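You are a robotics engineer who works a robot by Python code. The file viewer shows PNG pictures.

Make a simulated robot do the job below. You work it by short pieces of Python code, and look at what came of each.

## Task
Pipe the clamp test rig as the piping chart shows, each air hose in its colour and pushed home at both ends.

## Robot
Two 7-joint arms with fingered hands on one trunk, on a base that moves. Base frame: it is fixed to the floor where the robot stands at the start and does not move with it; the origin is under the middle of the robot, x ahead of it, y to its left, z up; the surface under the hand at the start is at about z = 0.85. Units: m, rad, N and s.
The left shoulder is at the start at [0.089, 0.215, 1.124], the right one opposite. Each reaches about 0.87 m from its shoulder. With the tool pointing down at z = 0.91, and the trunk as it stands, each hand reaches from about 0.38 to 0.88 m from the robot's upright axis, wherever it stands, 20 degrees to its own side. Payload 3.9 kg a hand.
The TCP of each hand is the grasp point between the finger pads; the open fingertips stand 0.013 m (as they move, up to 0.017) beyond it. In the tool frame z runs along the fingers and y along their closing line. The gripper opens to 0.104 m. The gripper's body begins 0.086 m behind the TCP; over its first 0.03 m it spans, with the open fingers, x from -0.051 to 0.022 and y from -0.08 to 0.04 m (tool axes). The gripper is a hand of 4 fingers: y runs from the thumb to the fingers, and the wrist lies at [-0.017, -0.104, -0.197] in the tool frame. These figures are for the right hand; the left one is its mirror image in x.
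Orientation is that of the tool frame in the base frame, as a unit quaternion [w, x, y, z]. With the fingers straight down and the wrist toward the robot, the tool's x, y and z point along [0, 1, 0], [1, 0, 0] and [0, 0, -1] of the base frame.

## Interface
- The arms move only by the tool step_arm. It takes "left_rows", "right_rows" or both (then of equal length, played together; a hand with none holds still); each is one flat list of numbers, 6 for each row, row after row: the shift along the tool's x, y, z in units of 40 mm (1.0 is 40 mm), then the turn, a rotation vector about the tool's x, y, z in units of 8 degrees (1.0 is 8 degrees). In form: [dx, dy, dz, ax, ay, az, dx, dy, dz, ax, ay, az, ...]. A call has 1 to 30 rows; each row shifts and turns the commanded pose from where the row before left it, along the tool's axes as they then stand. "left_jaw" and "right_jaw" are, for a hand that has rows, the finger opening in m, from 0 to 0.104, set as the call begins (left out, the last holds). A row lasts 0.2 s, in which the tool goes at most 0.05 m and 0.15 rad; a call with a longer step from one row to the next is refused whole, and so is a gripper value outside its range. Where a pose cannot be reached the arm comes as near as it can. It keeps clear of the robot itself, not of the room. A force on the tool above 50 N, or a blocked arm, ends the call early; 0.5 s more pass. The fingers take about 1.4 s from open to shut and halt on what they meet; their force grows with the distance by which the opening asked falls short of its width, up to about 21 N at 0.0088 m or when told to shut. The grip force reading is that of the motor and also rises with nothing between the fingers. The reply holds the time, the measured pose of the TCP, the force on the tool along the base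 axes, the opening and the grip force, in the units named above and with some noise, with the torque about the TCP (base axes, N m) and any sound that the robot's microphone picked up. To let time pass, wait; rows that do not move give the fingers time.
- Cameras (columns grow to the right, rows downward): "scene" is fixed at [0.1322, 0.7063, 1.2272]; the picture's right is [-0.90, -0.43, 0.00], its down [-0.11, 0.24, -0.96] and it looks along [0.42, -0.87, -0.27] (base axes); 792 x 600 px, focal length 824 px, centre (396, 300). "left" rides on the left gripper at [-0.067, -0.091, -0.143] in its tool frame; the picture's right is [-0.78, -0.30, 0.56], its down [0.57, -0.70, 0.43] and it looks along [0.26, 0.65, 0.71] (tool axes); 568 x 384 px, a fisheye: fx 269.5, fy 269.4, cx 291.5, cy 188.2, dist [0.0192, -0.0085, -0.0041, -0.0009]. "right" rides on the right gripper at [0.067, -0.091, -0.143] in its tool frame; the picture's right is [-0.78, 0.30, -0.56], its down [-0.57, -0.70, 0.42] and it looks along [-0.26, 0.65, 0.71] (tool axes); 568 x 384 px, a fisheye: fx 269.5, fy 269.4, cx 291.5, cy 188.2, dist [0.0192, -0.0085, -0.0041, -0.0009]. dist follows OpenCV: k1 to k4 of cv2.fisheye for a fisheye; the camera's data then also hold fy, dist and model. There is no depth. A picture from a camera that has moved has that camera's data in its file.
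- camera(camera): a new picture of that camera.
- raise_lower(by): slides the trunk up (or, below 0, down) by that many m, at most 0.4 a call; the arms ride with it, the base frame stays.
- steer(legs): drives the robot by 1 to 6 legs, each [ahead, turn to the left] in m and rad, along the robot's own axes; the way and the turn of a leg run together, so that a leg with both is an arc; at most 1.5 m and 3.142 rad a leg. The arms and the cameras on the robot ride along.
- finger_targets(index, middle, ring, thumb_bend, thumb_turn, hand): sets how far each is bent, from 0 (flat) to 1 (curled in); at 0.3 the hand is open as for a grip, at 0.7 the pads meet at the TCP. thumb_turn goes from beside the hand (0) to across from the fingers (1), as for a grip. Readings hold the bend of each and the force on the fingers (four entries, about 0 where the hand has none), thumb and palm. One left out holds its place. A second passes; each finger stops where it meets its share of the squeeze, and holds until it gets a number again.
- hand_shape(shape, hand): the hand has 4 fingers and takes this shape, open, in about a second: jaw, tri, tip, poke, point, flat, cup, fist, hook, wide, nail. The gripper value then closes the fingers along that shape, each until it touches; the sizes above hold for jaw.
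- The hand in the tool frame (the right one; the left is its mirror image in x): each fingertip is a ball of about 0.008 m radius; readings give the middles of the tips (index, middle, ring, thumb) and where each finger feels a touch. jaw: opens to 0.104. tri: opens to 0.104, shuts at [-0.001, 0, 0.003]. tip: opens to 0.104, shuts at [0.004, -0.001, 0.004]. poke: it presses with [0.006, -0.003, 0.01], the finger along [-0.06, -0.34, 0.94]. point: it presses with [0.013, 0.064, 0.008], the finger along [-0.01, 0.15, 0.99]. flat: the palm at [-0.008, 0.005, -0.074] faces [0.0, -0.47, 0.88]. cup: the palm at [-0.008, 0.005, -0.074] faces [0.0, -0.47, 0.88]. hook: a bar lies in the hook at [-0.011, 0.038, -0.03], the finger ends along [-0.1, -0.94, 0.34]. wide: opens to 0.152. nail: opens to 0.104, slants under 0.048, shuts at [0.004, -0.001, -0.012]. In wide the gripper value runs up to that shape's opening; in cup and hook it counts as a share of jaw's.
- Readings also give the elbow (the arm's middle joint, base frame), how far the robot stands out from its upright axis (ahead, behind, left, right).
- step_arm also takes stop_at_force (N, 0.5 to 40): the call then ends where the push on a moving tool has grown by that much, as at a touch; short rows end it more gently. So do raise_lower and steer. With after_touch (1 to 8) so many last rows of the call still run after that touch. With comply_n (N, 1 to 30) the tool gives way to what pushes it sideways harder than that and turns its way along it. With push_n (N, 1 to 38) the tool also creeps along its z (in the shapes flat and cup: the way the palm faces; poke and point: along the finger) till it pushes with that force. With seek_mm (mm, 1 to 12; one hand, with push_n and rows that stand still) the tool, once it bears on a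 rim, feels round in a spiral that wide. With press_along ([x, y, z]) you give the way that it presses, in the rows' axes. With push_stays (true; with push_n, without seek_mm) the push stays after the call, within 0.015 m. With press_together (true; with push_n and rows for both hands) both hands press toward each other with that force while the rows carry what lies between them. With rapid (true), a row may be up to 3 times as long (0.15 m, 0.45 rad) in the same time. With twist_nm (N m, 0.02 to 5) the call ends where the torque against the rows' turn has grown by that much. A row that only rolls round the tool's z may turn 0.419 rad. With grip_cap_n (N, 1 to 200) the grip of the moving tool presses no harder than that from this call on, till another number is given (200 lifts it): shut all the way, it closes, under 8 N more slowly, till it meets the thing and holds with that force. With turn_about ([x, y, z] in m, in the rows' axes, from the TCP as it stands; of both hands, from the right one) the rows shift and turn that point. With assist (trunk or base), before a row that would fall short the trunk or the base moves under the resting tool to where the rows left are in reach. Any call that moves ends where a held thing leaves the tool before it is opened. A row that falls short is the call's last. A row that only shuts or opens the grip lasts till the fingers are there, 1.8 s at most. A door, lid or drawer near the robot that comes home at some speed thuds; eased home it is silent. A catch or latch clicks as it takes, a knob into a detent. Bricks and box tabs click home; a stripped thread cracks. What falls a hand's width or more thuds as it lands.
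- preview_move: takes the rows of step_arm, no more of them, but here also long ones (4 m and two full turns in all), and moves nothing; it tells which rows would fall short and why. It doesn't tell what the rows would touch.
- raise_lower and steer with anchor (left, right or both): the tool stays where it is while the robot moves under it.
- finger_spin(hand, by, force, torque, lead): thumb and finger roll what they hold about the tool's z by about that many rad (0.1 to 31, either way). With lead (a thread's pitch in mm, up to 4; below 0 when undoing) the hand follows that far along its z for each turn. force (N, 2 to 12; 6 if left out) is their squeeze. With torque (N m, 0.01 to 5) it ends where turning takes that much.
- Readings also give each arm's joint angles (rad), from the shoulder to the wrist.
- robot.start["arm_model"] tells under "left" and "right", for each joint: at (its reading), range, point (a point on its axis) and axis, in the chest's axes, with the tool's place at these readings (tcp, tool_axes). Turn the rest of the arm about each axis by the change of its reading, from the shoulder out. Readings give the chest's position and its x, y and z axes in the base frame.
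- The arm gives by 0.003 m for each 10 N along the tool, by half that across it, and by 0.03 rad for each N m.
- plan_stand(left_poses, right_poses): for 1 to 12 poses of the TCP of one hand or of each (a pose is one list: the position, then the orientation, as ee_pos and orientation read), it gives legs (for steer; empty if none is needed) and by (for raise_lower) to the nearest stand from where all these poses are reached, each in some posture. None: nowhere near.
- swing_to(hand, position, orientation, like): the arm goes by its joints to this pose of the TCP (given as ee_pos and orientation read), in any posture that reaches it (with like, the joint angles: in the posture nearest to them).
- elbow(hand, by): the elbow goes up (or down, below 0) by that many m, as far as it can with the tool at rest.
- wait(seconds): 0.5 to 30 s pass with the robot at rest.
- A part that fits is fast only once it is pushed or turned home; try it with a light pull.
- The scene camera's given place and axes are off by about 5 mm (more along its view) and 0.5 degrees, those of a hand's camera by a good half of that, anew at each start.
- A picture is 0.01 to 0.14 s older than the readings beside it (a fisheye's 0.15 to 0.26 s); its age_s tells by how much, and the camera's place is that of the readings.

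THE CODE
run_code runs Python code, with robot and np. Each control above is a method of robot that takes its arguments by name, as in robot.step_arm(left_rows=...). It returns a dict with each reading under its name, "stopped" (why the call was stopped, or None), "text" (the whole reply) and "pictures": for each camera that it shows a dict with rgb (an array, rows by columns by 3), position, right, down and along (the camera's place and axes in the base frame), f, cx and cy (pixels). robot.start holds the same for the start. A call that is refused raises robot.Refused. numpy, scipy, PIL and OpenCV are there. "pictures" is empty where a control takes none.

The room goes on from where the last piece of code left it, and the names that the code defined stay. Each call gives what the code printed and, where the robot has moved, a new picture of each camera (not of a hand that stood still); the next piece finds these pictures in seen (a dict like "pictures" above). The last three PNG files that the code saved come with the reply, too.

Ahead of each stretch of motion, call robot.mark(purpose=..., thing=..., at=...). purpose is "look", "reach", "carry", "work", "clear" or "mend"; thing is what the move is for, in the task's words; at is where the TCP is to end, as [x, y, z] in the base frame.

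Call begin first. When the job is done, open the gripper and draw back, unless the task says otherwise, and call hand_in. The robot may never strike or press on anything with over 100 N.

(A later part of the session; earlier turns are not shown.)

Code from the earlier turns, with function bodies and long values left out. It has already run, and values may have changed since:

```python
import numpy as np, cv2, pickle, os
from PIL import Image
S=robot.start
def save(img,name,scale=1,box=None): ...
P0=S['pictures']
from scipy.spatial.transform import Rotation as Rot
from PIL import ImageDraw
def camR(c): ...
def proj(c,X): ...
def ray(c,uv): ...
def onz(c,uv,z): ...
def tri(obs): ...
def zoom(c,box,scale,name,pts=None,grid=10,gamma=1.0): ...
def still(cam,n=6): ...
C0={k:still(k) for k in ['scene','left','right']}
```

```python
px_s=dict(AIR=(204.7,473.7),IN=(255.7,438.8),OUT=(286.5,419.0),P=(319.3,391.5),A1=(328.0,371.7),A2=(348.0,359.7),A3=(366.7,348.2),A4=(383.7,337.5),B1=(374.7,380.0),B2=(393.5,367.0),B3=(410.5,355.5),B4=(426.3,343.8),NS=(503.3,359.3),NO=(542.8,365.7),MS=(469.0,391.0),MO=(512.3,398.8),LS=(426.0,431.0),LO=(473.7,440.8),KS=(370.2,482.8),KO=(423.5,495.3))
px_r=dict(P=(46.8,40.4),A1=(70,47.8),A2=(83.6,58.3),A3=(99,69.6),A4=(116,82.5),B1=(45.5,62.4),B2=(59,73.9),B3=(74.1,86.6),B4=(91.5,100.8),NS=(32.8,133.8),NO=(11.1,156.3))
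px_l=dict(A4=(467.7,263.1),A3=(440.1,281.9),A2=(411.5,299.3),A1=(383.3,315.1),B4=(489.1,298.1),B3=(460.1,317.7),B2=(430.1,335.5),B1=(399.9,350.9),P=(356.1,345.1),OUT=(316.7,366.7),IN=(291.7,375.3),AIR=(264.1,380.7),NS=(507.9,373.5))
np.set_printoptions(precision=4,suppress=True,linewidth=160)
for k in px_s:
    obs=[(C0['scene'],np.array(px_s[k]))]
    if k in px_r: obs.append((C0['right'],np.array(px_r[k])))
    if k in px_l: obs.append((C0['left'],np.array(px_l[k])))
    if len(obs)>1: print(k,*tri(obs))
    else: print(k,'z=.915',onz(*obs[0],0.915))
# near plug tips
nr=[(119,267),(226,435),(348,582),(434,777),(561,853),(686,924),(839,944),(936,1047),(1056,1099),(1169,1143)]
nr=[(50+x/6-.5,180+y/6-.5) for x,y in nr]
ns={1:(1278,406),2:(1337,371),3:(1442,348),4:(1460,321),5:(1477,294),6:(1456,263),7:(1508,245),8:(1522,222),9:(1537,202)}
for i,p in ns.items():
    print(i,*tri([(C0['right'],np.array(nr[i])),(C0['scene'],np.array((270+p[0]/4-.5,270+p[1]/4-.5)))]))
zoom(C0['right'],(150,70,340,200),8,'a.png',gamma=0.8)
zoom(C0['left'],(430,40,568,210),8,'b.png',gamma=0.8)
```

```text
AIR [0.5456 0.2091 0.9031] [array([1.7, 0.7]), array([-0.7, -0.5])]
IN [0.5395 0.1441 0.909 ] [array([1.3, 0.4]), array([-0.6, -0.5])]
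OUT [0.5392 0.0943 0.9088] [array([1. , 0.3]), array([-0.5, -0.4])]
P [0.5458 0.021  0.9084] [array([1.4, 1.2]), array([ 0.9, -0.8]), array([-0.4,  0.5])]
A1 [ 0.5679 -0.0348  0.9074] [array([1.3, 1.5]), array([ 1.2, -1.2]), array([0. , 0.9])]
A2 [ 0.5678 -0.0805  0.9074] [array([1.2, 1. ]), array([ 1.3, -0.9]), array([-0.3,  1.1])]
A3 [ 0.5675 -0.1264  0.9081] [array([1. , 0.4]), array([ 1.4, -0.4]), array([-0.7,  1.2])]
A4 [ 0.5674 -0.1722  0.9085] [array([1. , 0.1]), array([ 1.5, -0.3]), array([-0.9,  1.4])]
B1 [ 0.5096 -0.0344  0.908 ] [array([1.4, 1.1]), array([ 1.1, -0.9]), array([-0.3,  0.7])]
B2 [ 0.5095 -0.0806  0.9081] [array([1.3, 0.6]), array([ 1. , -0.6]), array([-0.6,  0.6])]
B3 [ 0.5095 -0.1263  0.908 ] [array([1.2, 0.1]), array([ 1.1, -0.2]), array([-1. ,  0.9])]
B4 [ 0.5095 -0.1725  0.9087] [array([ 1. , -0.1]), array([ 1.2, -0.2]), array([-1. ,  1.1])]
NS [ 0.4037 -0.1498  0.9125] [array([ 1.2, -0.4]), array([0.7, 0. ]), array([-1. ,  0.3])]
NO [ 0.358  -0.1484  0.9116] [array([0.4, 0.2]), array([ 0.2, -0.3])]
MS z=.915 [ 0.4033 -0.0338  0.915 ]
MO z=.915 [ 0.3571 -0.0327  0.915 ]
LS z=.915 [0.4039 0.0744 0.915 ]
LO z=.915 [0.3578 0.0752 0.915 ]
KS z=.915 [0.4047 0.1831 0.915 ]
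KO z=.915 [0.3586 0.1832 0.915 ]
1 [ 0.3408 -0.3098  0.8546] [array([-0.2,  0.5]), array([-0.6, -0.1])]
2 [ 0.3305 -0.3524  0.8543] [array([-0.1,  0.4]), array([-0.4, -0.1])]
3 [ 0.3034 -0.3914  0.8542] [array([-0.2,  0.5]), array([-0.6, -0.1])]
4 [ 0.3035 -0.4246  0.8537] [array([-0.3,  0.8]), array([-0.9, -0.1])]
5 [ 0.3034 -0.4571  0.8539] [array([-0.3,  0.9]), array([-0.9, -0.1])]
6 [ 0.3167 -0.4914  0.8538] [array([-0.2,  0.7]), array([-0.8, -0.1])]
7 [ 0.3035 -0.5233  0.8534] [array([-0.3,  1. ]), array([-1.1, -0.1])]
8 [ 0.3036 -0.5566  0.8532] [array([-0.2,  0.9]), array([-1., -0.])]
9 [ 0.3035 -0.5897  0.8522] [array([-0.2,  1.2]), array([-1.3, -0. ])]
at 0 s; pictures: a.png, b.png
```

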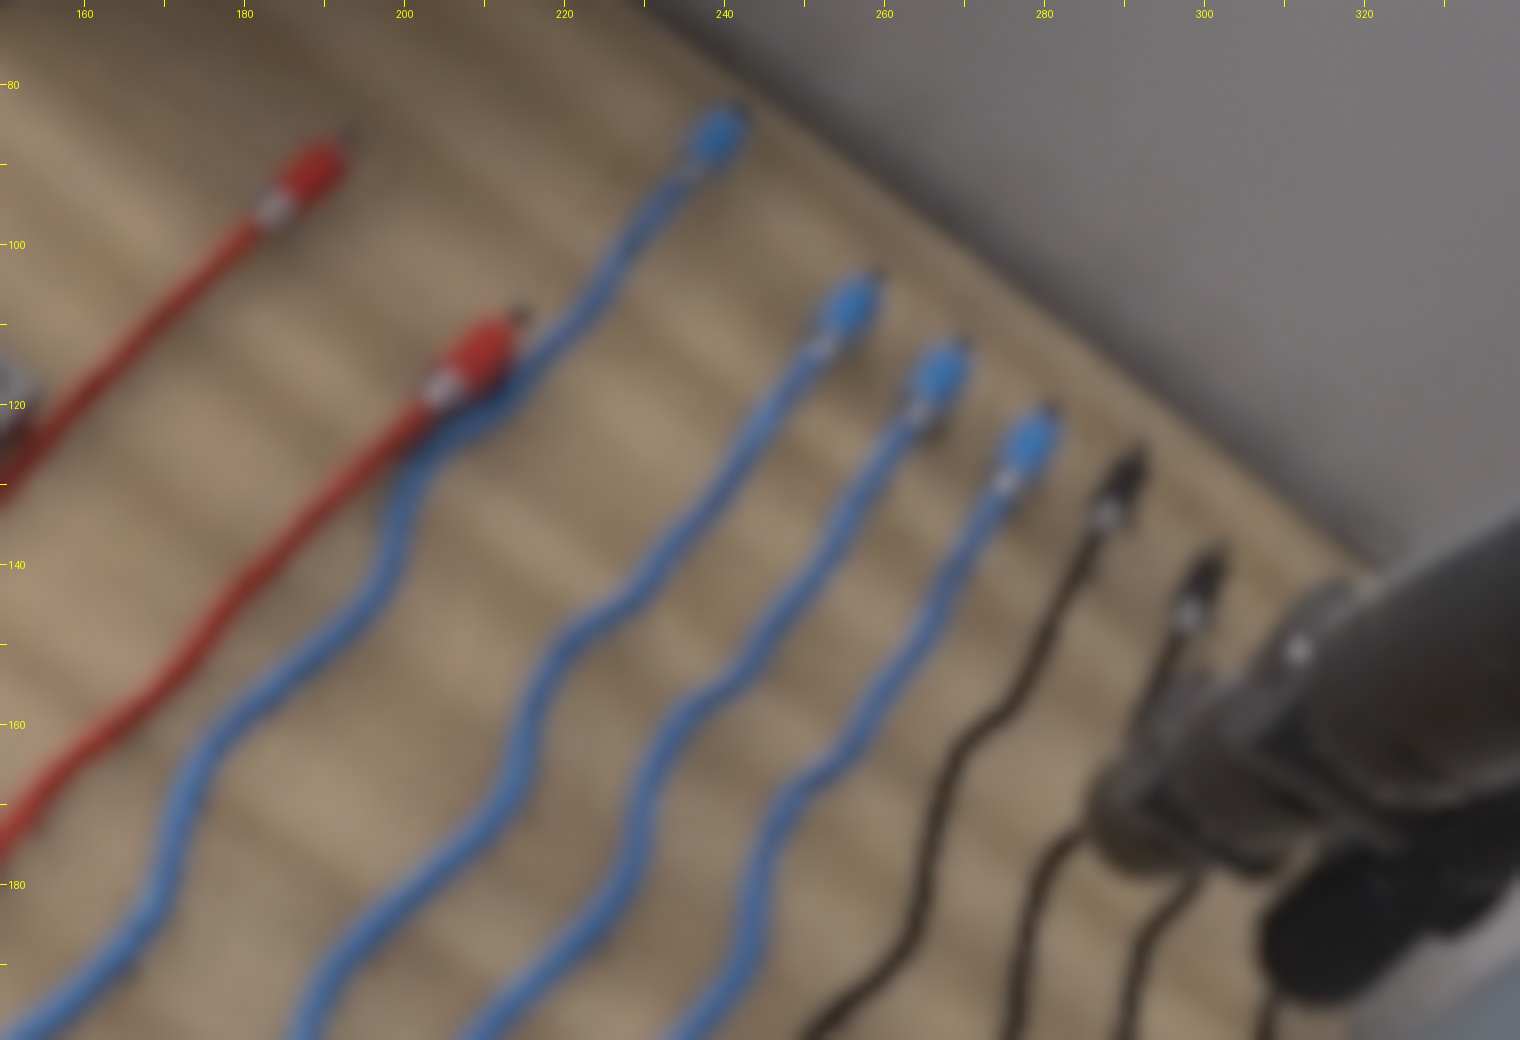

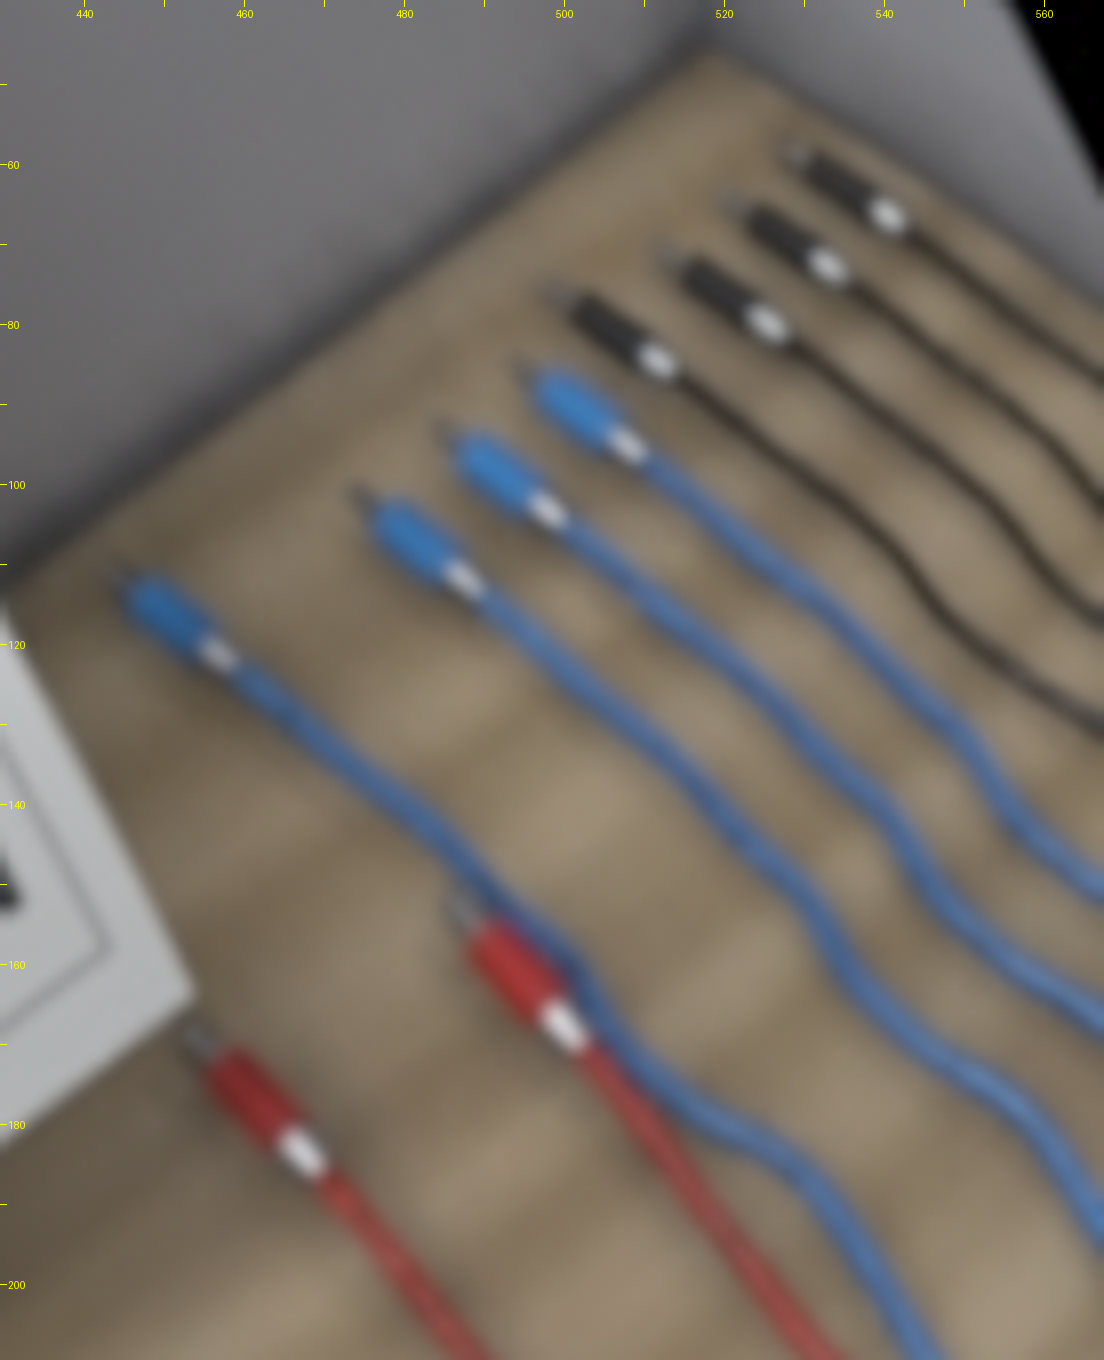

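```python
def topview(c,z,xr,yr,res,name=None,grid=0.05,gamma=0.8,pts=None):
    xs=np.arange(xr[1],xr[0],-res);ys=np.arange(yr[1],yr[0],-res)
    X,Y=np.meshgrid(xs,ys,indexing='ij')
    uv=proj(c,np.c_[X.ravel(),Y.ravel(),np.full(X.size,z)]).astype(np.float32)
    img=cv2.remap(c['rgb'],uv[:,0].reshape(X.shape),uv[:,1].reshape(X.shape),cv2.INTER_CUBIC)
    img=(255*(img/255.)**gamma).astype(np.uint8)
    im=Image.fromarray(img);d=ImageDraw.Draw(im)
    for x in np.arange(np.ceil(xr[0]/grid)*grid,xr[1],grid):
        r=(xr[1]-x)/res;d.line([0,r,10,r],fill=(255,255,0));d.text((12,r-5),'%.3f'%x,fill=(255,255,0))
        for y in np.arange(np.ceil(yr[0]/grid)*grid,yr[1],grid):
            q=(yr[1]-y)/res;d.ellipse([q-1,r-1,q+1,r+1],fill=(255,255,0))
    for y in np.arange(np.ceil(yr[0]/grid)*grid,yr[1],grid):
        q=(yr[1]-y)/res;d.line([q,0,q,10],fill=(255,255,0));d.text((q-15,12),'%.3f'%y,fill=(255,255,0))
    if pts is not None:
        for p in pts:
            r=(xr[1]-p[0])/res;q=(yr[1]-p[1])/res
            d.line([q-4,r,q+4,r],fill=(0,255,0));d.line([q,r-4,q,r+4],fill=(0,255,0))
    if name: im.save(name)
    return im
topview(C0['right'],0.856,(0.25,0.95),(-0.66,-0.1),0.0005,'a.png')
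topview(C0['scene'],0.856,(0.2,1.0),(-0.7,0.45),0.0008,'b.png')
topview(C0['left'],0.856,(0.4,1.0),(-0.7,0.45),0.0008,'c.png')
```

```text
at 0 s; pictures: a.png, b.png, c.png
```

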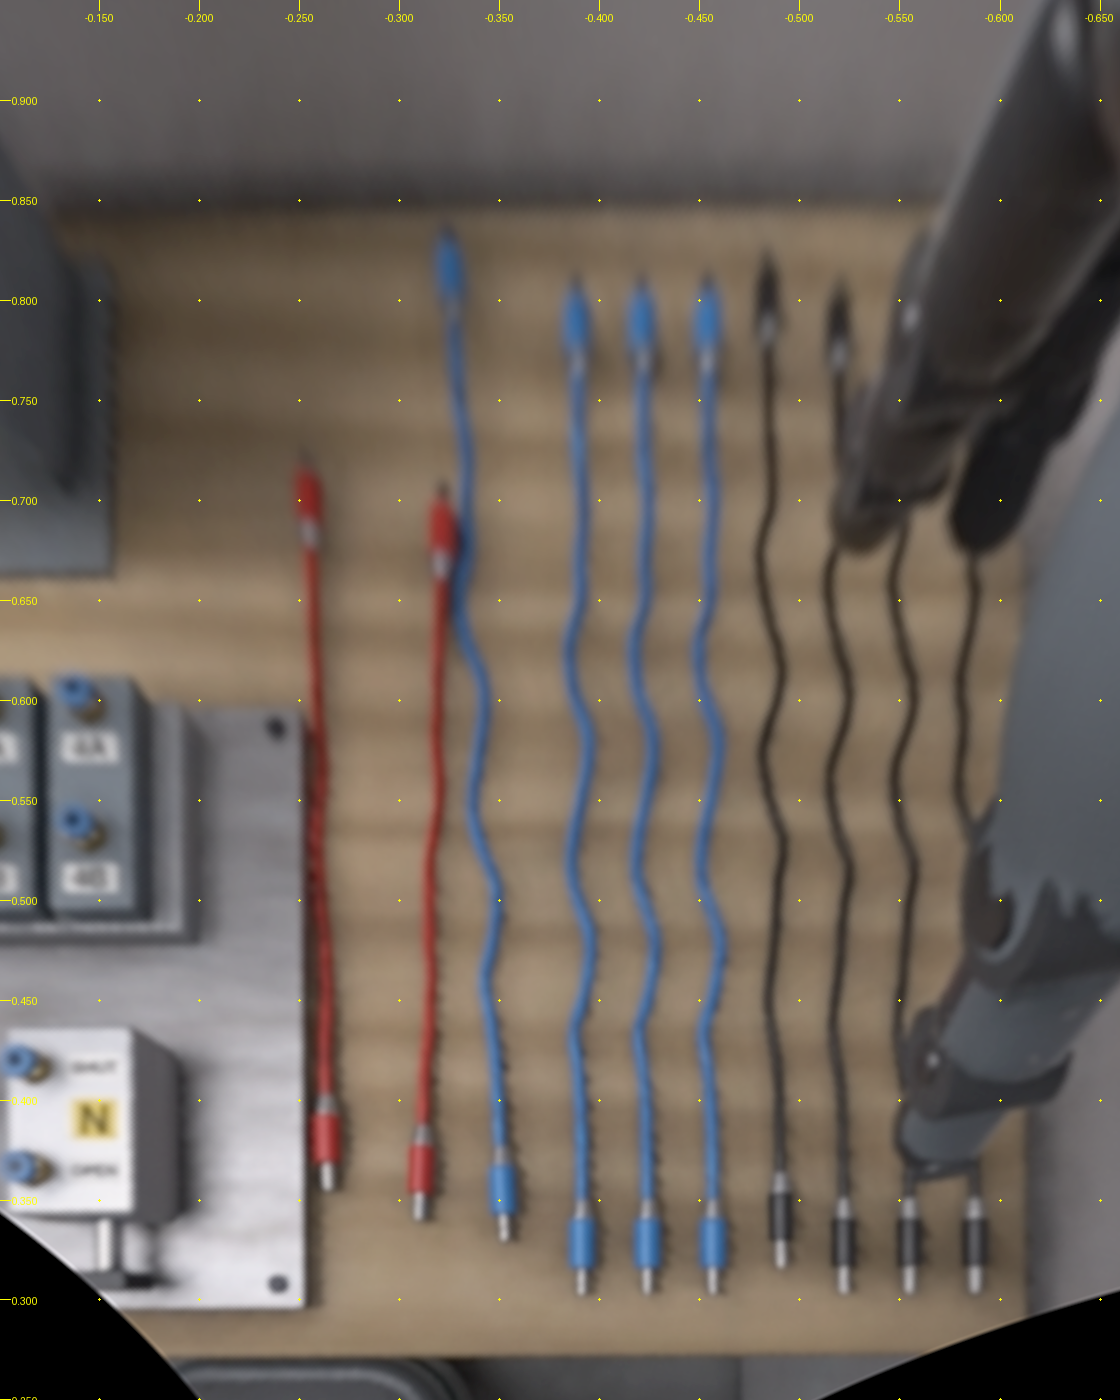

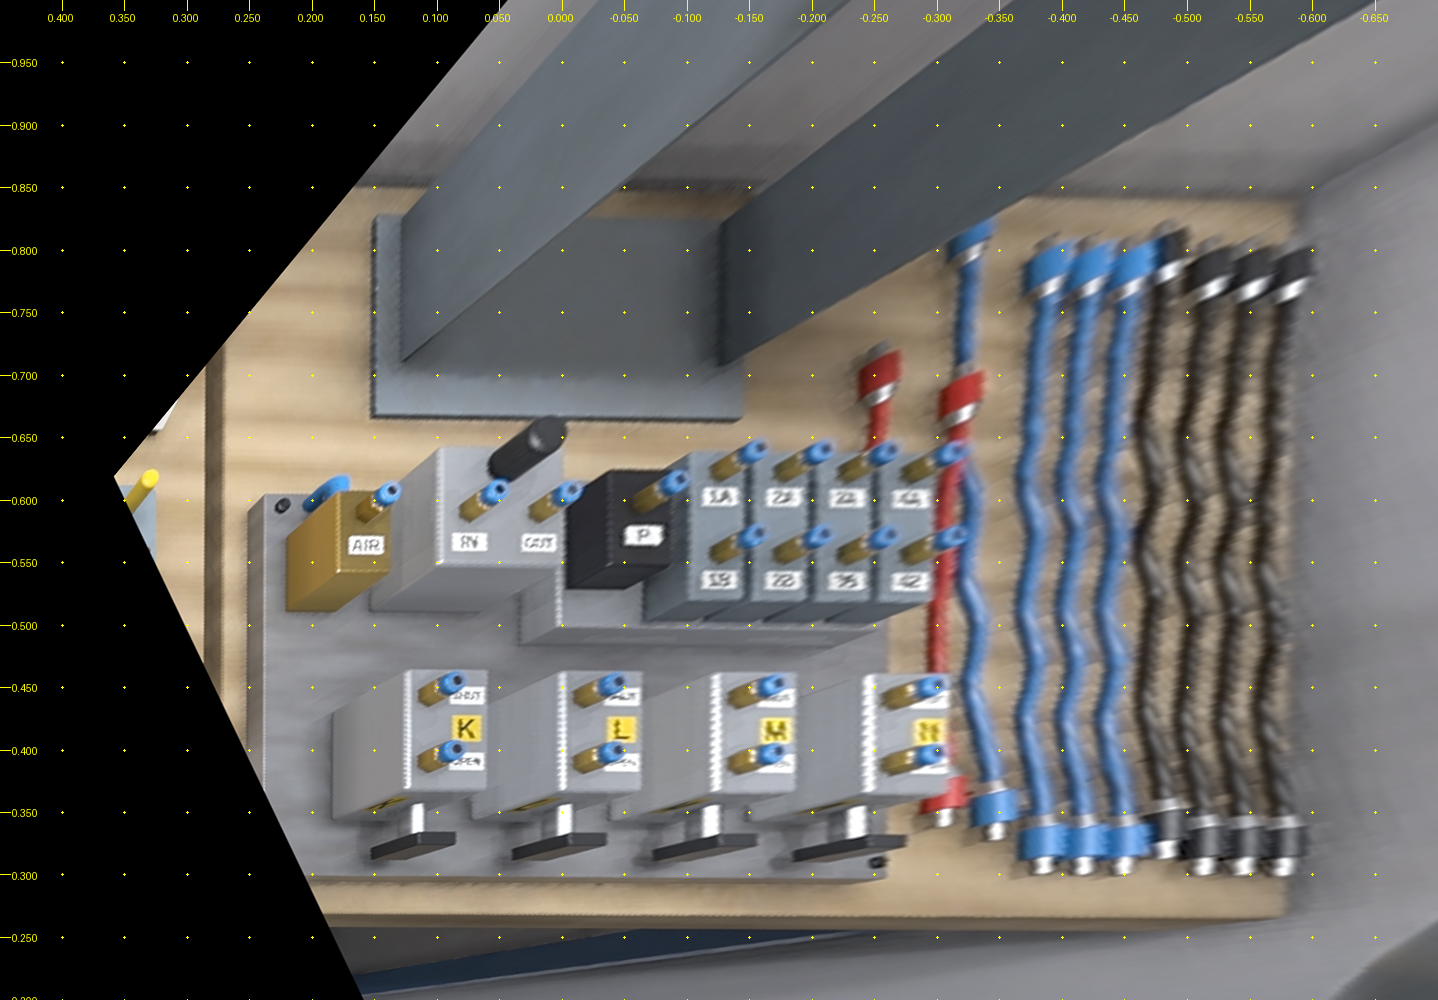

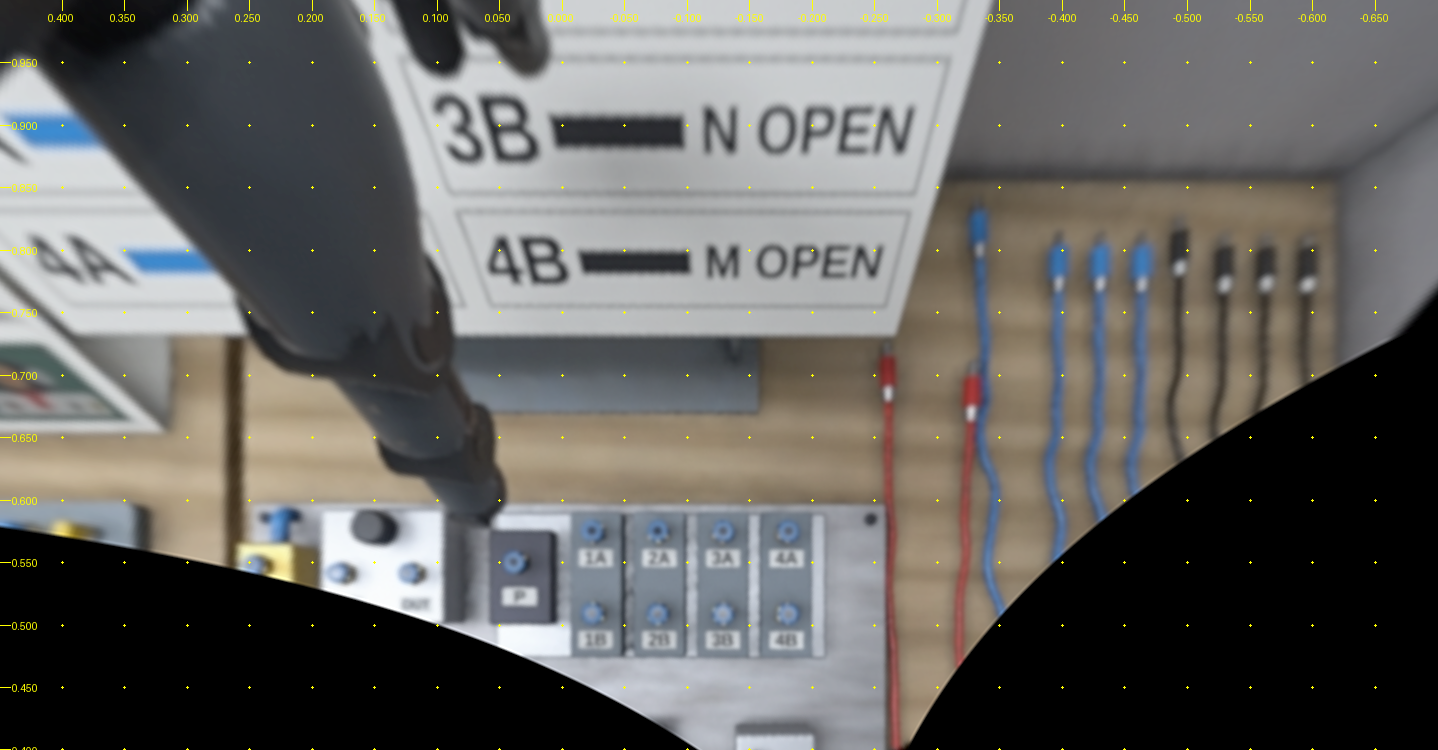

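```python
zoom(C0['right'],(0,0,568,384),2.5,'a.png',gamma=0.6,grid=20)
zoom(C0['scene'],(0,0,792,600),2,'b.png',gamma=0.7,grid=20)
# floor/wall boundary in right picture
for p in [(50+673/6,180+1075/6),(50+612/6,180+1220/6)]:
    print('floor',onz(C0['right'],p,0))
print('corner', tri([(C0['scene'],np.array((352.,283))),(C0['left'],np.array((430+712/8,40+42/8)))]))
print('corner hi',ray(C0['scene'],(350,100)),ray(C0['left'],(515,10)))
print('chart LR',tri([(C0['scene'],np.array((340.,244))),(C0['left'],np.array((453.8,163.7))),(C0['right'],np.array((182.5,26.)))]))
print('chart LL',tri([(C0['scene'],np.array((97.,328))),(C0['left'],np.array((204,320)))]))
```

```text
floor [ 0.2107 -0.6258  0.    ]
floor [ 0.0869 -0.6296  0.    ]
corner (array([ 0.8675, -0.6386,  0.8394]), [array([0.2, 0. ]), array([-0.1, -0.1])])
corner hi [ 0.479  -0.8773 -0.0306] [ 0.4978 -0.7091 -0.4994]
chart LR (array([ 0.6529, -0.2146,  1.0133]), [array([ 0. , -0.8]), array([-0.6,  2.3]), array([1.4, 0.2])])
chart LL (array([0.6562, 0.2052, 1.0149]), [array([0.8, 0.7]), array([-0.5, -0.3])])
at 0 s; pictures: a.png, b.png
```

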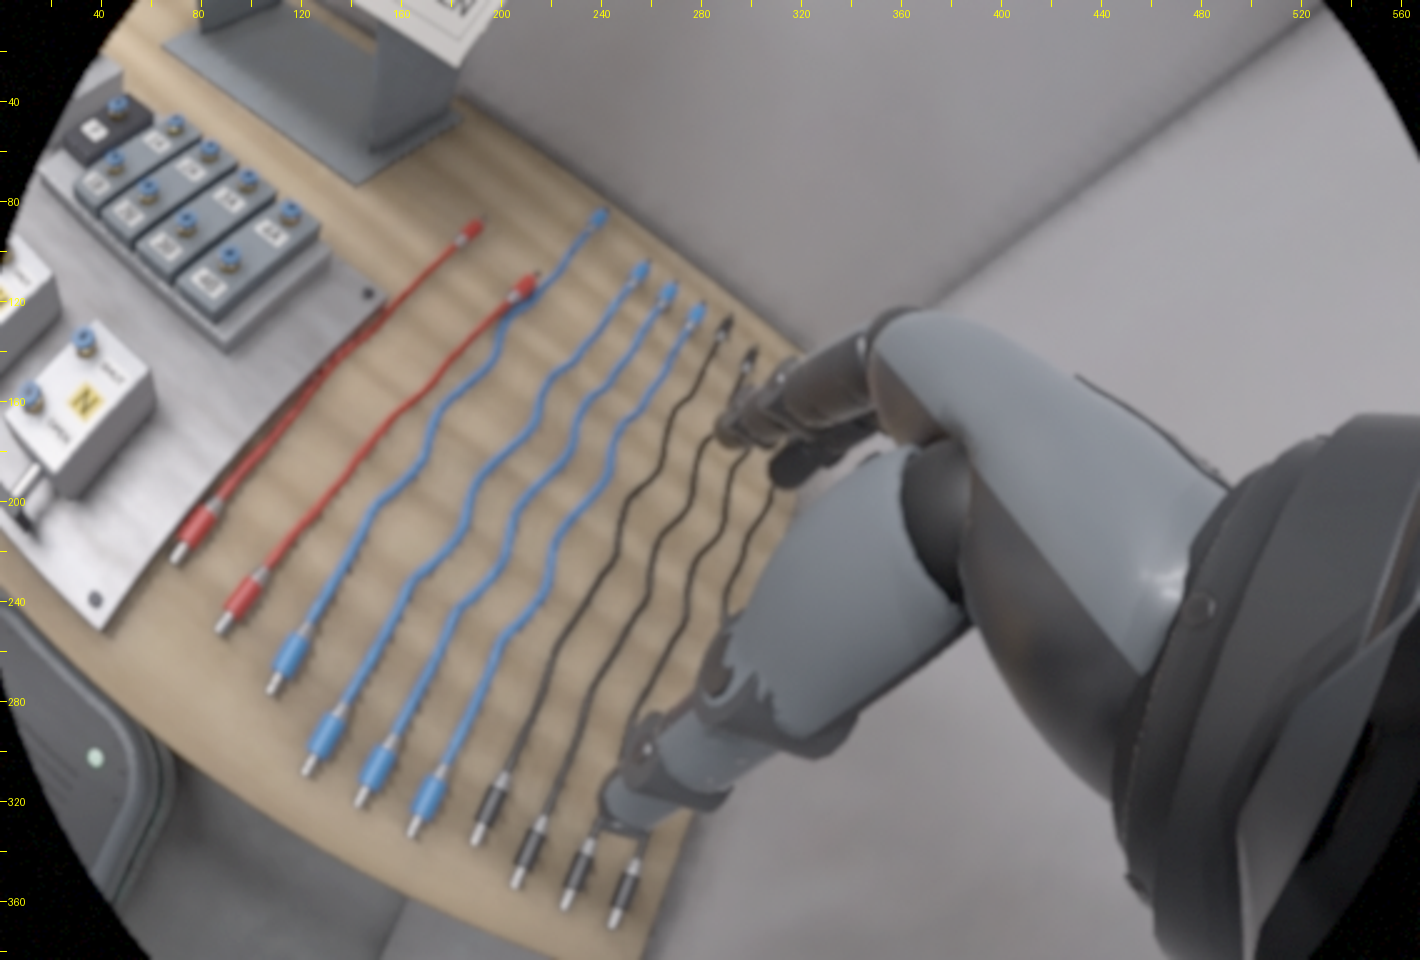

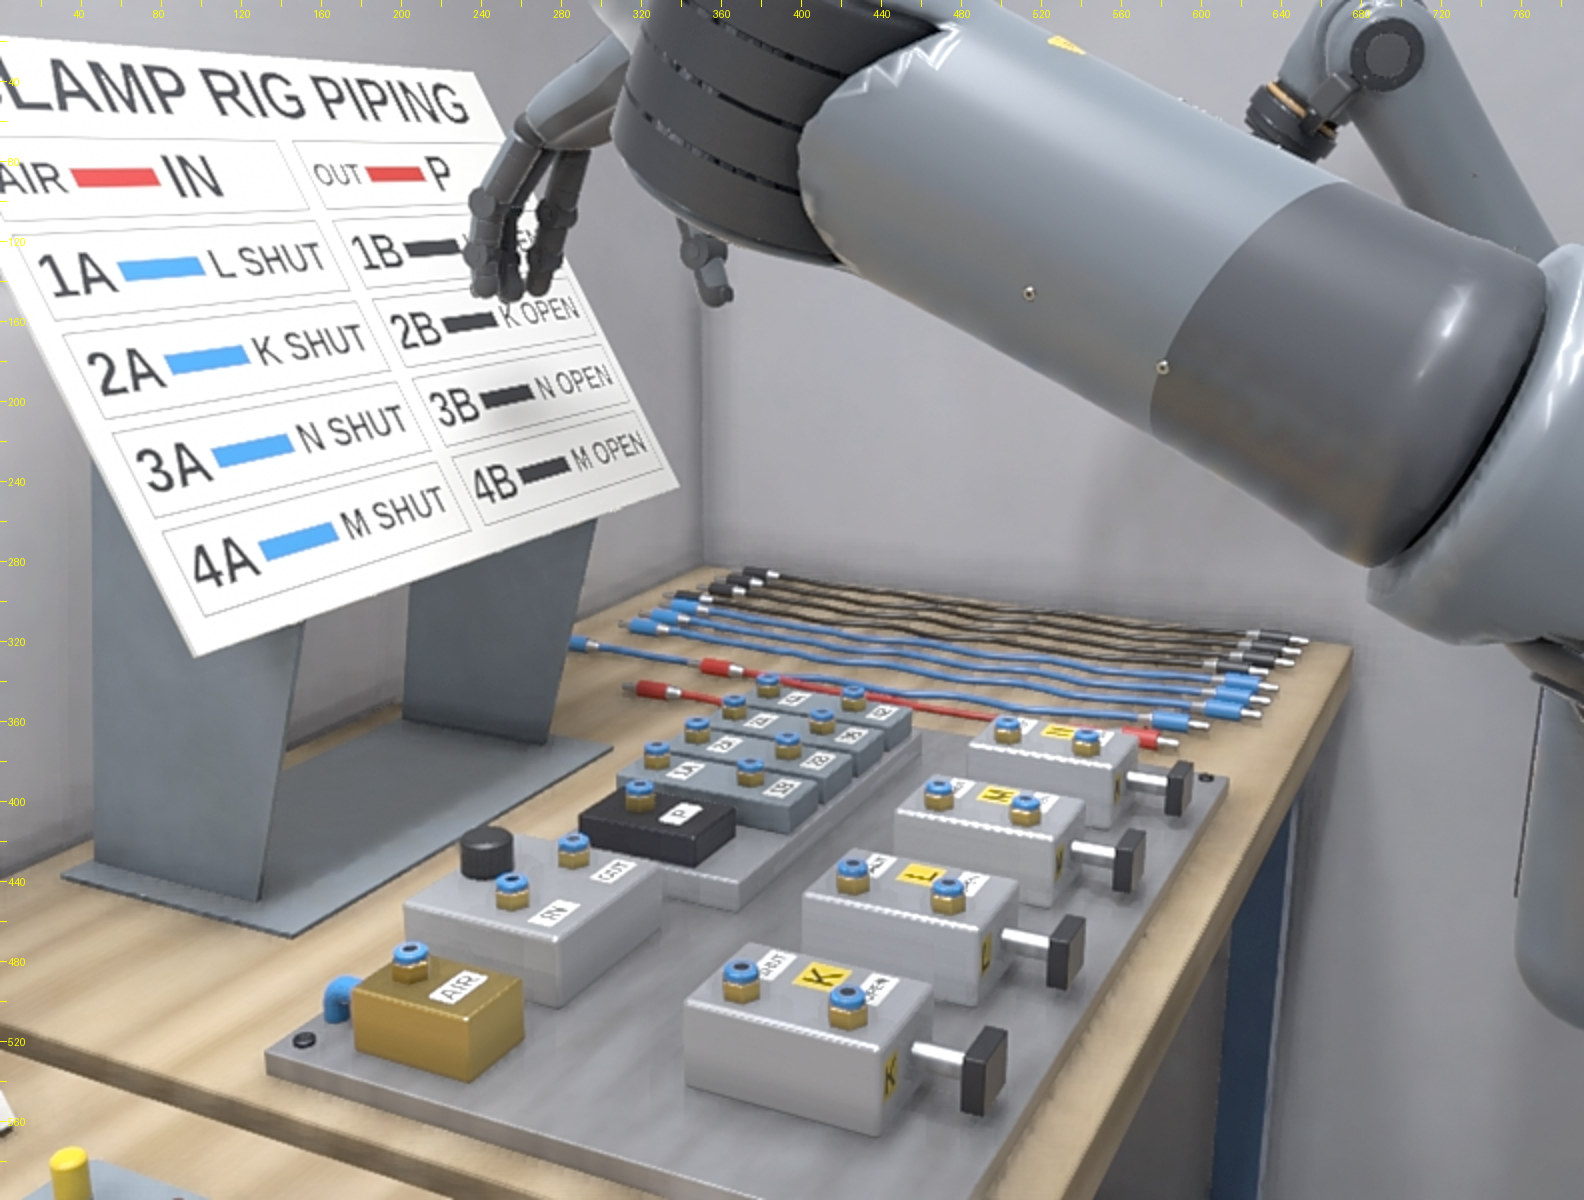

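```python
AM=S['arm_model']
def fk(side,q,chest=np.array([0,0,1.0967]),full=False):
    m=AM[side];R=np.eye(3);t=np.zeros(3);pts=[];axs=[]
    for i in range(7):
        a=np.array(m['axis'][i]);a=a/np.linalg.norm(a);p=np.array(m['point'][i])
        pts.append(R@p+t+chest);axs.append(R@a)
        th=q[i]-m['at'][i];K=np.array([[0,-a[2],a[1]],[a[2],0,-a[0]],[-a[1],a[0],0]])
        Ri=np.eye(3)+np.sin(th)*K+(1-np.cos(th))*K@K
        t=R@(p-Ri@p)+t;R=R@Ri
    P=R@np.array(m['tcp'])+t+chest;Rt=R@np.array(m['tool_axes']).T
    return (P,Rt,np.array(pts),np.array(axs)) if full else (P,Rt)
def ik(side,P,R,q0,chest=np.array([0,0,1.0967]),it=60,marg=0.03):
    rg=np.array(AM[side]['range']);q=np.array(q0,float)
    for _ in range(it):
        p,r,pts,axs=fk(side,q,chest,True)
        e=np.r_[P-p,0.2*Rot.from_matrix(R@r.T).as_rotvec()]
        if np.linalg.norm(e)<2e-4: return q,True
        J=np.r_[np.cross(axs,p-pts).T,0.2*axs.T]
        act=np.ones(7,bool)
        for _ in range(3):
            Ja=J*act;dq=Ja.T@np.linalg.solve(Ja@Ja.T+1e-4*np.eye(6),e)
            bad=((q<=rg[:,0]+marg+1e-6)&(dq<0))|((q>=rg[:,1]-marg-1e-6)&(dq>0))
            if not bad.any():break
            act&=~bad
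        n=np.abs(dq).max()
        if n>0.4:dq*=0.4/n
        q=np.clip(q+dq,rg[:,0]+marg,rg[:,1]-marg)
    return q,False
def grip_R(side,d,yaxis,beta,s=-1):
    # d: pin direction (base); yaxis: tool y (base). s=-1: pin toward ring side
    sg=s*(1 if side=='right' else -1)
    dt=np.array([sg*np.sin(beta),0,np.cos(beta)]);yt=np.array([0,1.,0])
    d=np.array(d,float);d/=np.linalg.norm(d);y=np.array(yaxis,float);y-=d*(y@d);y/=np.linalg.norm(y)
    return np.c_[d,y,np.cross(d,y)]@np.c_[dt,yt,np.cross(dt,yt)].T
def pick_R(side,psi,beta,s=-1):
    d=np.array([np.cos(psi),np.sin(psi),0]);y=np.cross([0,0,1],d)
    R=grip_R(side,d,y,beta,s)
    return R if R[2,2]<0 else grip_R(side,d,-y,beta,s)
def ins_R(side,phi,beta,s=-1):
    return grip_R(side,[0,0,-1],[np.cos(phi),np.sin(phi),0],beta,s)
rng=np.random.default_rng(0)
def sols(side,P,R,n=40,chest=np.array([0,0,1.0967])):
    rg=np.array(AM[side]['range']);out=[]
    for _ in range(n):
        q,ok=ik(side,np.array(P),R,rng.uniform(rg[:,0],rg[:,1]),chest)
        if ok:
            p,r,pts,_a=fk(side,q,chest,True);out.append((q,pts[3],np.min(np.minimum(q-rg[:,0],rg[:,1]-q))))
    return out
b=np.radians(45)
np.set_printoptions(precision=2)
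for name,side,P,psi,s in [('near2','right',(0.355,-0.352,0.858),np.pi,-1),('near9','right',(0.33,-0.589,0.858),np.pi,-1),('far0','right',(0.70,-0.254,0.858),0,-1),('trail','right',(0.6,-0.4,0.858),-np.pi/2,-1),('far0L','left',(0.70,-0.254,0.858),0,-1)]:
    o=sols(side,P,pick_R(side,psi,b,s),40)
    print(name,len(o))
    for q,e,m in sorted(o,key=lambda a:-a[2])[:6]: print('   ',q,e,round(m,2))
r=robot.preview_move(right_rows=[0,0,1,0,0,0]);print(r)
```

```text
near2 3
    [ 1.94  1.21 -2.38  1.75 -1.36  1.8  -1.25] [ 0.28 -0.41  1.23] 0.18
    [ 1.95  1.2  -2.41  1.75 -1.35  1.79 -1.25] [ 0.28 -0.4   1.24] 0.16
    [ 2.04  1.12 -2.54  1.75 -1.27  1.71 -1.27] [ 0.29 -0.38  1.25] 0.03
near9 25
    [ 1.54 -0.03  2.17  1.58 -2.49 -0.94  0.51] [ 0.37 -0.16  1.07] 0.37
    [ 0.59  0.06  0.91  1.5  -1.39 -1.73  0.22] [ 0.26 -0.24  0.87] 0.28
    [ 0.5   0.13  0.78  1.5  -1.25 -1.83  0.25] [ 0.24 -0.27  0.86] 0.18
    [ 0.49  0.14  0.76  1.5  -1.24 -1.84  0.25] [ 0.24 -0.27  0.86] 0.17
    [ 0.49  0.15  0.76  1.5  -1.23 -1.84  0.25] [ 0.23 -0.27  0.86] 0.16
    [ 1.26  1.73 -1.65  1.52 -1.97  1.86 -1.83] [ 0.16 -0.5   1.17] 0.15
far0 24
    [ 0.87  1.21 -1.07  1.31 -0.78  0.6   1.  ] [ 0.25 -0.46  1.06] 1.2
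    [ 0.97  1.25 -1.24  1.34 -0.62  0.54  0.91] [ 0.25 -0.46  1.07] 1.17
    [ 1.13  1.29 -1.5   1.39 -0.35  0.47  0.74] [ 0.26 -0.46  1.1 ] 1.06
    [ 1.    1.29 -1.1   1.65  1.97 -0.5  -1.58] [ 0.25 -0.46  1.09] 0.87
    [ 1.08  1.31 -1.2   1.64  2.06 -0.47 -1.62] [ 0.25 -0.46  1.1 ] 0.8
    [ 1.4   1.31 -1.89  1.48  0.11  0.39  0.42] [ 0.26 -0.45  1.14] 0.68
trail 21
    [ 0.32  0.23 -0.04  1.77 -0.47 -1.41 -0.21] [ 0.2  -0.28  0.84] 0.6
    [ 0.57  1.18 -0.81  1.92  0.23 -1.47  0.62] [ 0.21 -0.47  1.01] 0.54
    [ 0.56  1.17 -0.8   1.92  0.23 -1.47  0.61] [ 0.21 -0.47  1.01] 0.54
    [ 1.49  1.4  -1.95  1.99  0.5  -1.24  1.08] [ 0.24 -0.46  1.17] 0.52
    [ 0.45  1.02 -0.62  1.89  0.12 -1.5   0.47] [ 0.2  -0.45  0.96] 0.51
    [ 1.79  1.31 -2.06  1.74 -2.35  1.13 -2.28] [ 0.27 -0.43  1.21] 0.5
far0L 12
    [ 1.51  0.05 -1.58  0.91  0.94 -0.41 -0.18] [0.36 0.13 1.07] 0.45
    [ 1.62 -0.01 -1.83  0.52 -0.94  0.3   1.94] [0.36 0.11 1.09] 0.39
    [ 1.75 -0.02 -2.21  0.64 -0.24  0.16  1.65] [0.36 0.1  1.12] 0.35
    [ 1.76 -0.02 -2.23  0.65 -0.18  0.15  1.61] [0.36 0.1  1.12] 0.33
    [ 1.77 -0.02 -2.26  0.68 -0.08  0.13  1.54] [0.36 0.1  1.12] 0.3
    [ 1.17 -0.18 -0.81  0.81  0.53 -0.7  -0.73] [0.32 0.1  0.99] 0.22
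{'stopped': None, 'text': 'every row is in reach\nright fingertips at the last pose, as now bent (base frame): [[0.448, -0.453, 1.064], [0.449, -0.476, 1.063], [0.448, -0.5, 1.067], [0.329, -0.465, 1.066]]', 'every row is in reach': '', 'right fingertips at the last pose, as now bent (base frame)': [[0.448, -0.453, 1.064], [0.449, -0.476, 1.063], [0.448, -0.5, 1.067], [0.329, -0.465, 1.066]], 'pictures': {}}
at 0 s; pictures: scene
```

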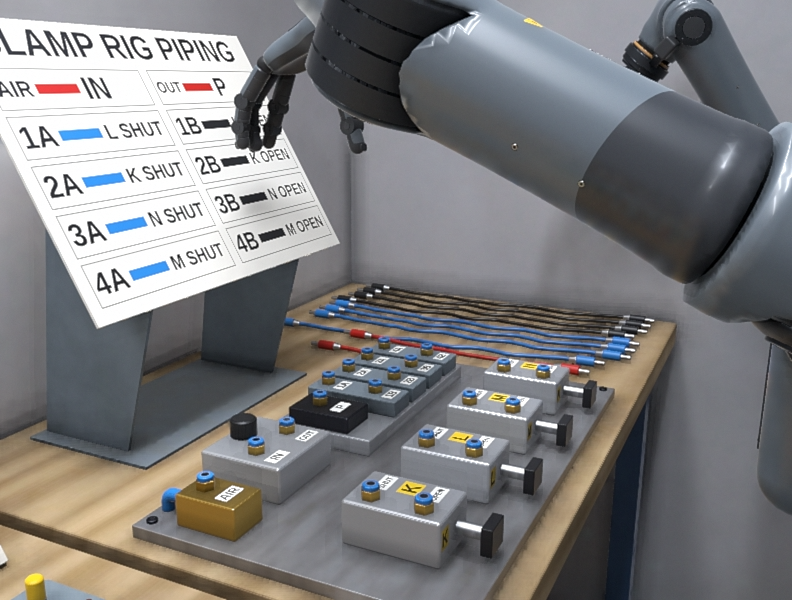

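```python
zoom(C0['scene'],(590,0,792,130),6,'a.png',gamma=0.7)
zoom(C0['scene'],(220,0,400,170),6,'b.png',gamma=0.7)
PORT=dict(AIR=(0.5456,0.2091,0.9031),IN=(0.5395,0.1441,0.909),OUT=(0.5392,0.0943,0.9088),P=(0.5458,0.021,0.9084),A1=(0.5677,-0.0348,0.908),A4=(0.5675,-0.1722,0.908),KO=(0.358,0.187,0.912),MO=(0.358,-0.037,0.912),NO=(0.358,-0.149,0.912))
tests=[('near2',(0.355,-0.352,0.858),pick_R('right',np.pi,b)),('near5',(0.33,-0.457,0.858),pick_R('right',np.pi,b)),('near9',(0.33,-0.589,0.858),pick_R('right',np.pi,b)),('far0',(0.70,-0.254,0.858),pick_R('right',0,b)),('trail',(0.68,-0.40,0.858),pick_R('right',-1.1,b))]
for k in ['AIR','A1','A4','KO','NO']:
    for ph in [-30,0,40]: tests.append((k+str(ph),np.array(PORT[k])+[0,0,0.015],ins_R('right',np.radians(ph),b)))
import time;t0=time.time()
for h in [0.1,0.25]:
    print('trunk',h)
    for n,P,R in tests:
        o=sols('right',P,R,14,np.array([0,0,1.0967+h]))
        o=[a for a in o if a[1][1]>-0.52]
        if o:
            q,e,m=max(o,key=lambda a:a[2]);print('  ',n,len(o),q,e,round(m,2))
        else: print('  ',n,'none')
print(time.time()-t0)
```

```text
trunk 0.1
   near2 4 [ 1.59  1.1  -2.21  1.6  -1.45  1.7  -1.18] [ 0.31 -0.4   1.26] 0.3
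   near5 5 [ 1.43  1.4  -2.06  1.62 -1.72  1.73 -1.37] [ 0.24 -0.46  1.25] 0.28
   near9 8 [ 0.61 -0.06  1.11  1.35 -1.48 -1.51  0.43] [ 0.25 -0.21  0.97] 0.34
   far0 9 [ 0.73  1.03 -1.03  1.15 -0.72  0.55  0.76] [ 0.25 -0.44  1.1 ] 1.12
   trail 8 [ 0.47  1.01 -0.79  1.55  0.11 -0.79  0.3 ] [ 0.2  -0.45  1.06] 0.96
   AIR-30 7 [ 0.79  0.12 -1.25  1.58 -0.16 -1.34  2.36] [ 0.29 -0.2   1.  ] 0.52
   AIR0 7 [ 0.76  0.29 -1.13  1.67  0.18 -0.87  1.82] [ 0.29 -0.25  1.  ] 0.7
   AIR40 7 [ 0.83  0.17 -0.78  1.38  1.21 -0.94  0.45] [ 0.31 -0.22  1.02] 0.57
   A1-30 7 [ 0.01 -0.   -0.49  2.03 -0.24 -1.1   1.29] [ 0.1  -0.21  0.91] 0.4
   A10 6 [ 0.84  1.12 -1.07  1.77 -1.94  0.4  -2.  ] [ 0.26 -0.45  1.13] 0.75
   A140 8 [ 0.52  0.32 -0.2   1.59  1.27 -1.45  0.09] [ 0.25 -0.29  0.97] 0.56
   A4-30 9 [ 0.37  1.3  -0.92  2.17  0.05 -0.71  2.35] [ 0.16 -0.49  1.12] 0.34
   A40 11 [ 0.93  1.48 -1.51  1.97  0.33  0.    2.06] [ 0.2  -0.49  1.2 ] 0.54
   A440 7 [ 0.48  0.52 -0.03  1.5   1.47 -1.59 -0.08] [ 0.24 -0.35  0.99] 0.42
   KO-30 10 [ 1.9   0.07 -1.72  1.94 -2.39  1.52  0.13] [ 0.35 -0.1   1.28] 0.47
   KO0 6 [ 1.4   0.52 -1.91  2.22 -0.03 -1.15  2.88] [ 0.37 -0.27  1.17] 0.12
   KO40 12 [ 1.68  0.62 -1.86  1.82 -1.95  0.03 -1.66] [ 0.37 -0.27  1.26] 0.69
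   NO-30 none
   NO0 7 [-0.65  1.27  0.05  2.33 -1.63  0.39 -2.7 ] [-0.02 -0.49  1.13] 0.18
   NO40 8 [-0.03  1.42 -0.48  2.02 -0.87  0.82  2.63] [ 0.09 -0.51  1.14] 0.37
trunk 0.25
   near2 6 [ 1.49 -0.33  2.47  1.48  0.57  0.98 -2.1 ] [ 0.33 -0.08  1.28] 0.07
   near5 5 [ 1.1   1.05 -2.02  1.2  -1.71  1.51 -1.35] [ 0.29 -0.42  1.3 ] 0.5
   near9 10 [ 0.95  1.17 -1.96  1.32  1.31 -1.42  1.85] [ 0.25 -0.45  1.29] 0.59
   far0 12 [ 0.82  0.75 -1.56  0.79  0.22  0.52 -0.02] [ 0.28 -0.37  1.2 ] 0.75
   trail 8 [ 0.44  0.7  -0.84  1.01 -0.31 -0.48  0.56] [ 0.22 -0.38  1.15] 0.98
   AIR-30 9 [ 1.59 -0.13 -2.09  1.11 -2.56  0.93  0.01] [ 0.34 -0.08  1.31] 0.27
   AIR0 9 [ 0.25 -0.22 -0.68  1.23 -0.05 -0.57  1.08] [ 0.16 -0.14  1.08] 0.18
   AIR40 7 [ 1.    0.13 -1.21  0.91  1.88 -0.55 -0.04] [ 0.33 -0.19  1.2 ] 0.53
   A1-30 4 [ 1.55  0.55 -2.51  1.71 -0.2  -0.94 -2.53] [ 0.37 -0.28  1.35] 0.05
   A10 7 [ 0.55  0.84 -1.23  1.61  0.05 -0.22  1.98] [ 0.23 -0.41  1.18] 0.91
   A140 9 [ 1.02  0.7  -1.73  1.   -0.07  0.72  2.1 ] [ 0.32 -0.34  1.24] 0.83
   A4-30 3 [-0.09  0.48 -0.46  1.79  0.   -0.56  1.5 ] [ 0.07 -0.35  1.08] 0.73
   A40 6 [ 1.31  1.09 -2.13  1.74  1.93  0.38  0.66] [ 0.3  -0.42  1.35] 0.44
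   A440 9 [ 0.79  0.79 -1.32  0.78 -0.45  1.06  2.13] [ 0.28 -0.38  1.21] 0.74
   KO-30 5 [-0.28 -0.06 -1.15  1.55 -1.14 -0.93  2.22] [ 0.   -0.18  1.07] 0.35
   KO0 4 [-0.16  0.12 -1.09  1.76 -0.47 -0.66  1.52] [ 0.04 -0.23  1.06] 0.52
   KO40 9 [ 0.09  0.12 -0.86  1.77  0.71 -0.93  0.33] [ 0.12 -0.23  1.06] 0.52
   NO-30 8 [-0.75  0.53 -0.51  2.17 -0.57 -0.38  1.79] [-0.12 -0.34  1.15] 0.34
   NO0 11 [ 0.33  1.47 -1.32  1.99 -1.76 -0.25 -2.5 ] [ 0.13 -0.5   1.3 ] 0.5
   NO40 7 [ 0.14  1.2  -0.92  1.7  -0.78  0.7   2.26] [ 0.12 -0.48  1.23] 0.74
20.188759565353394
at 0 s; pictures: a.png, b.png
```

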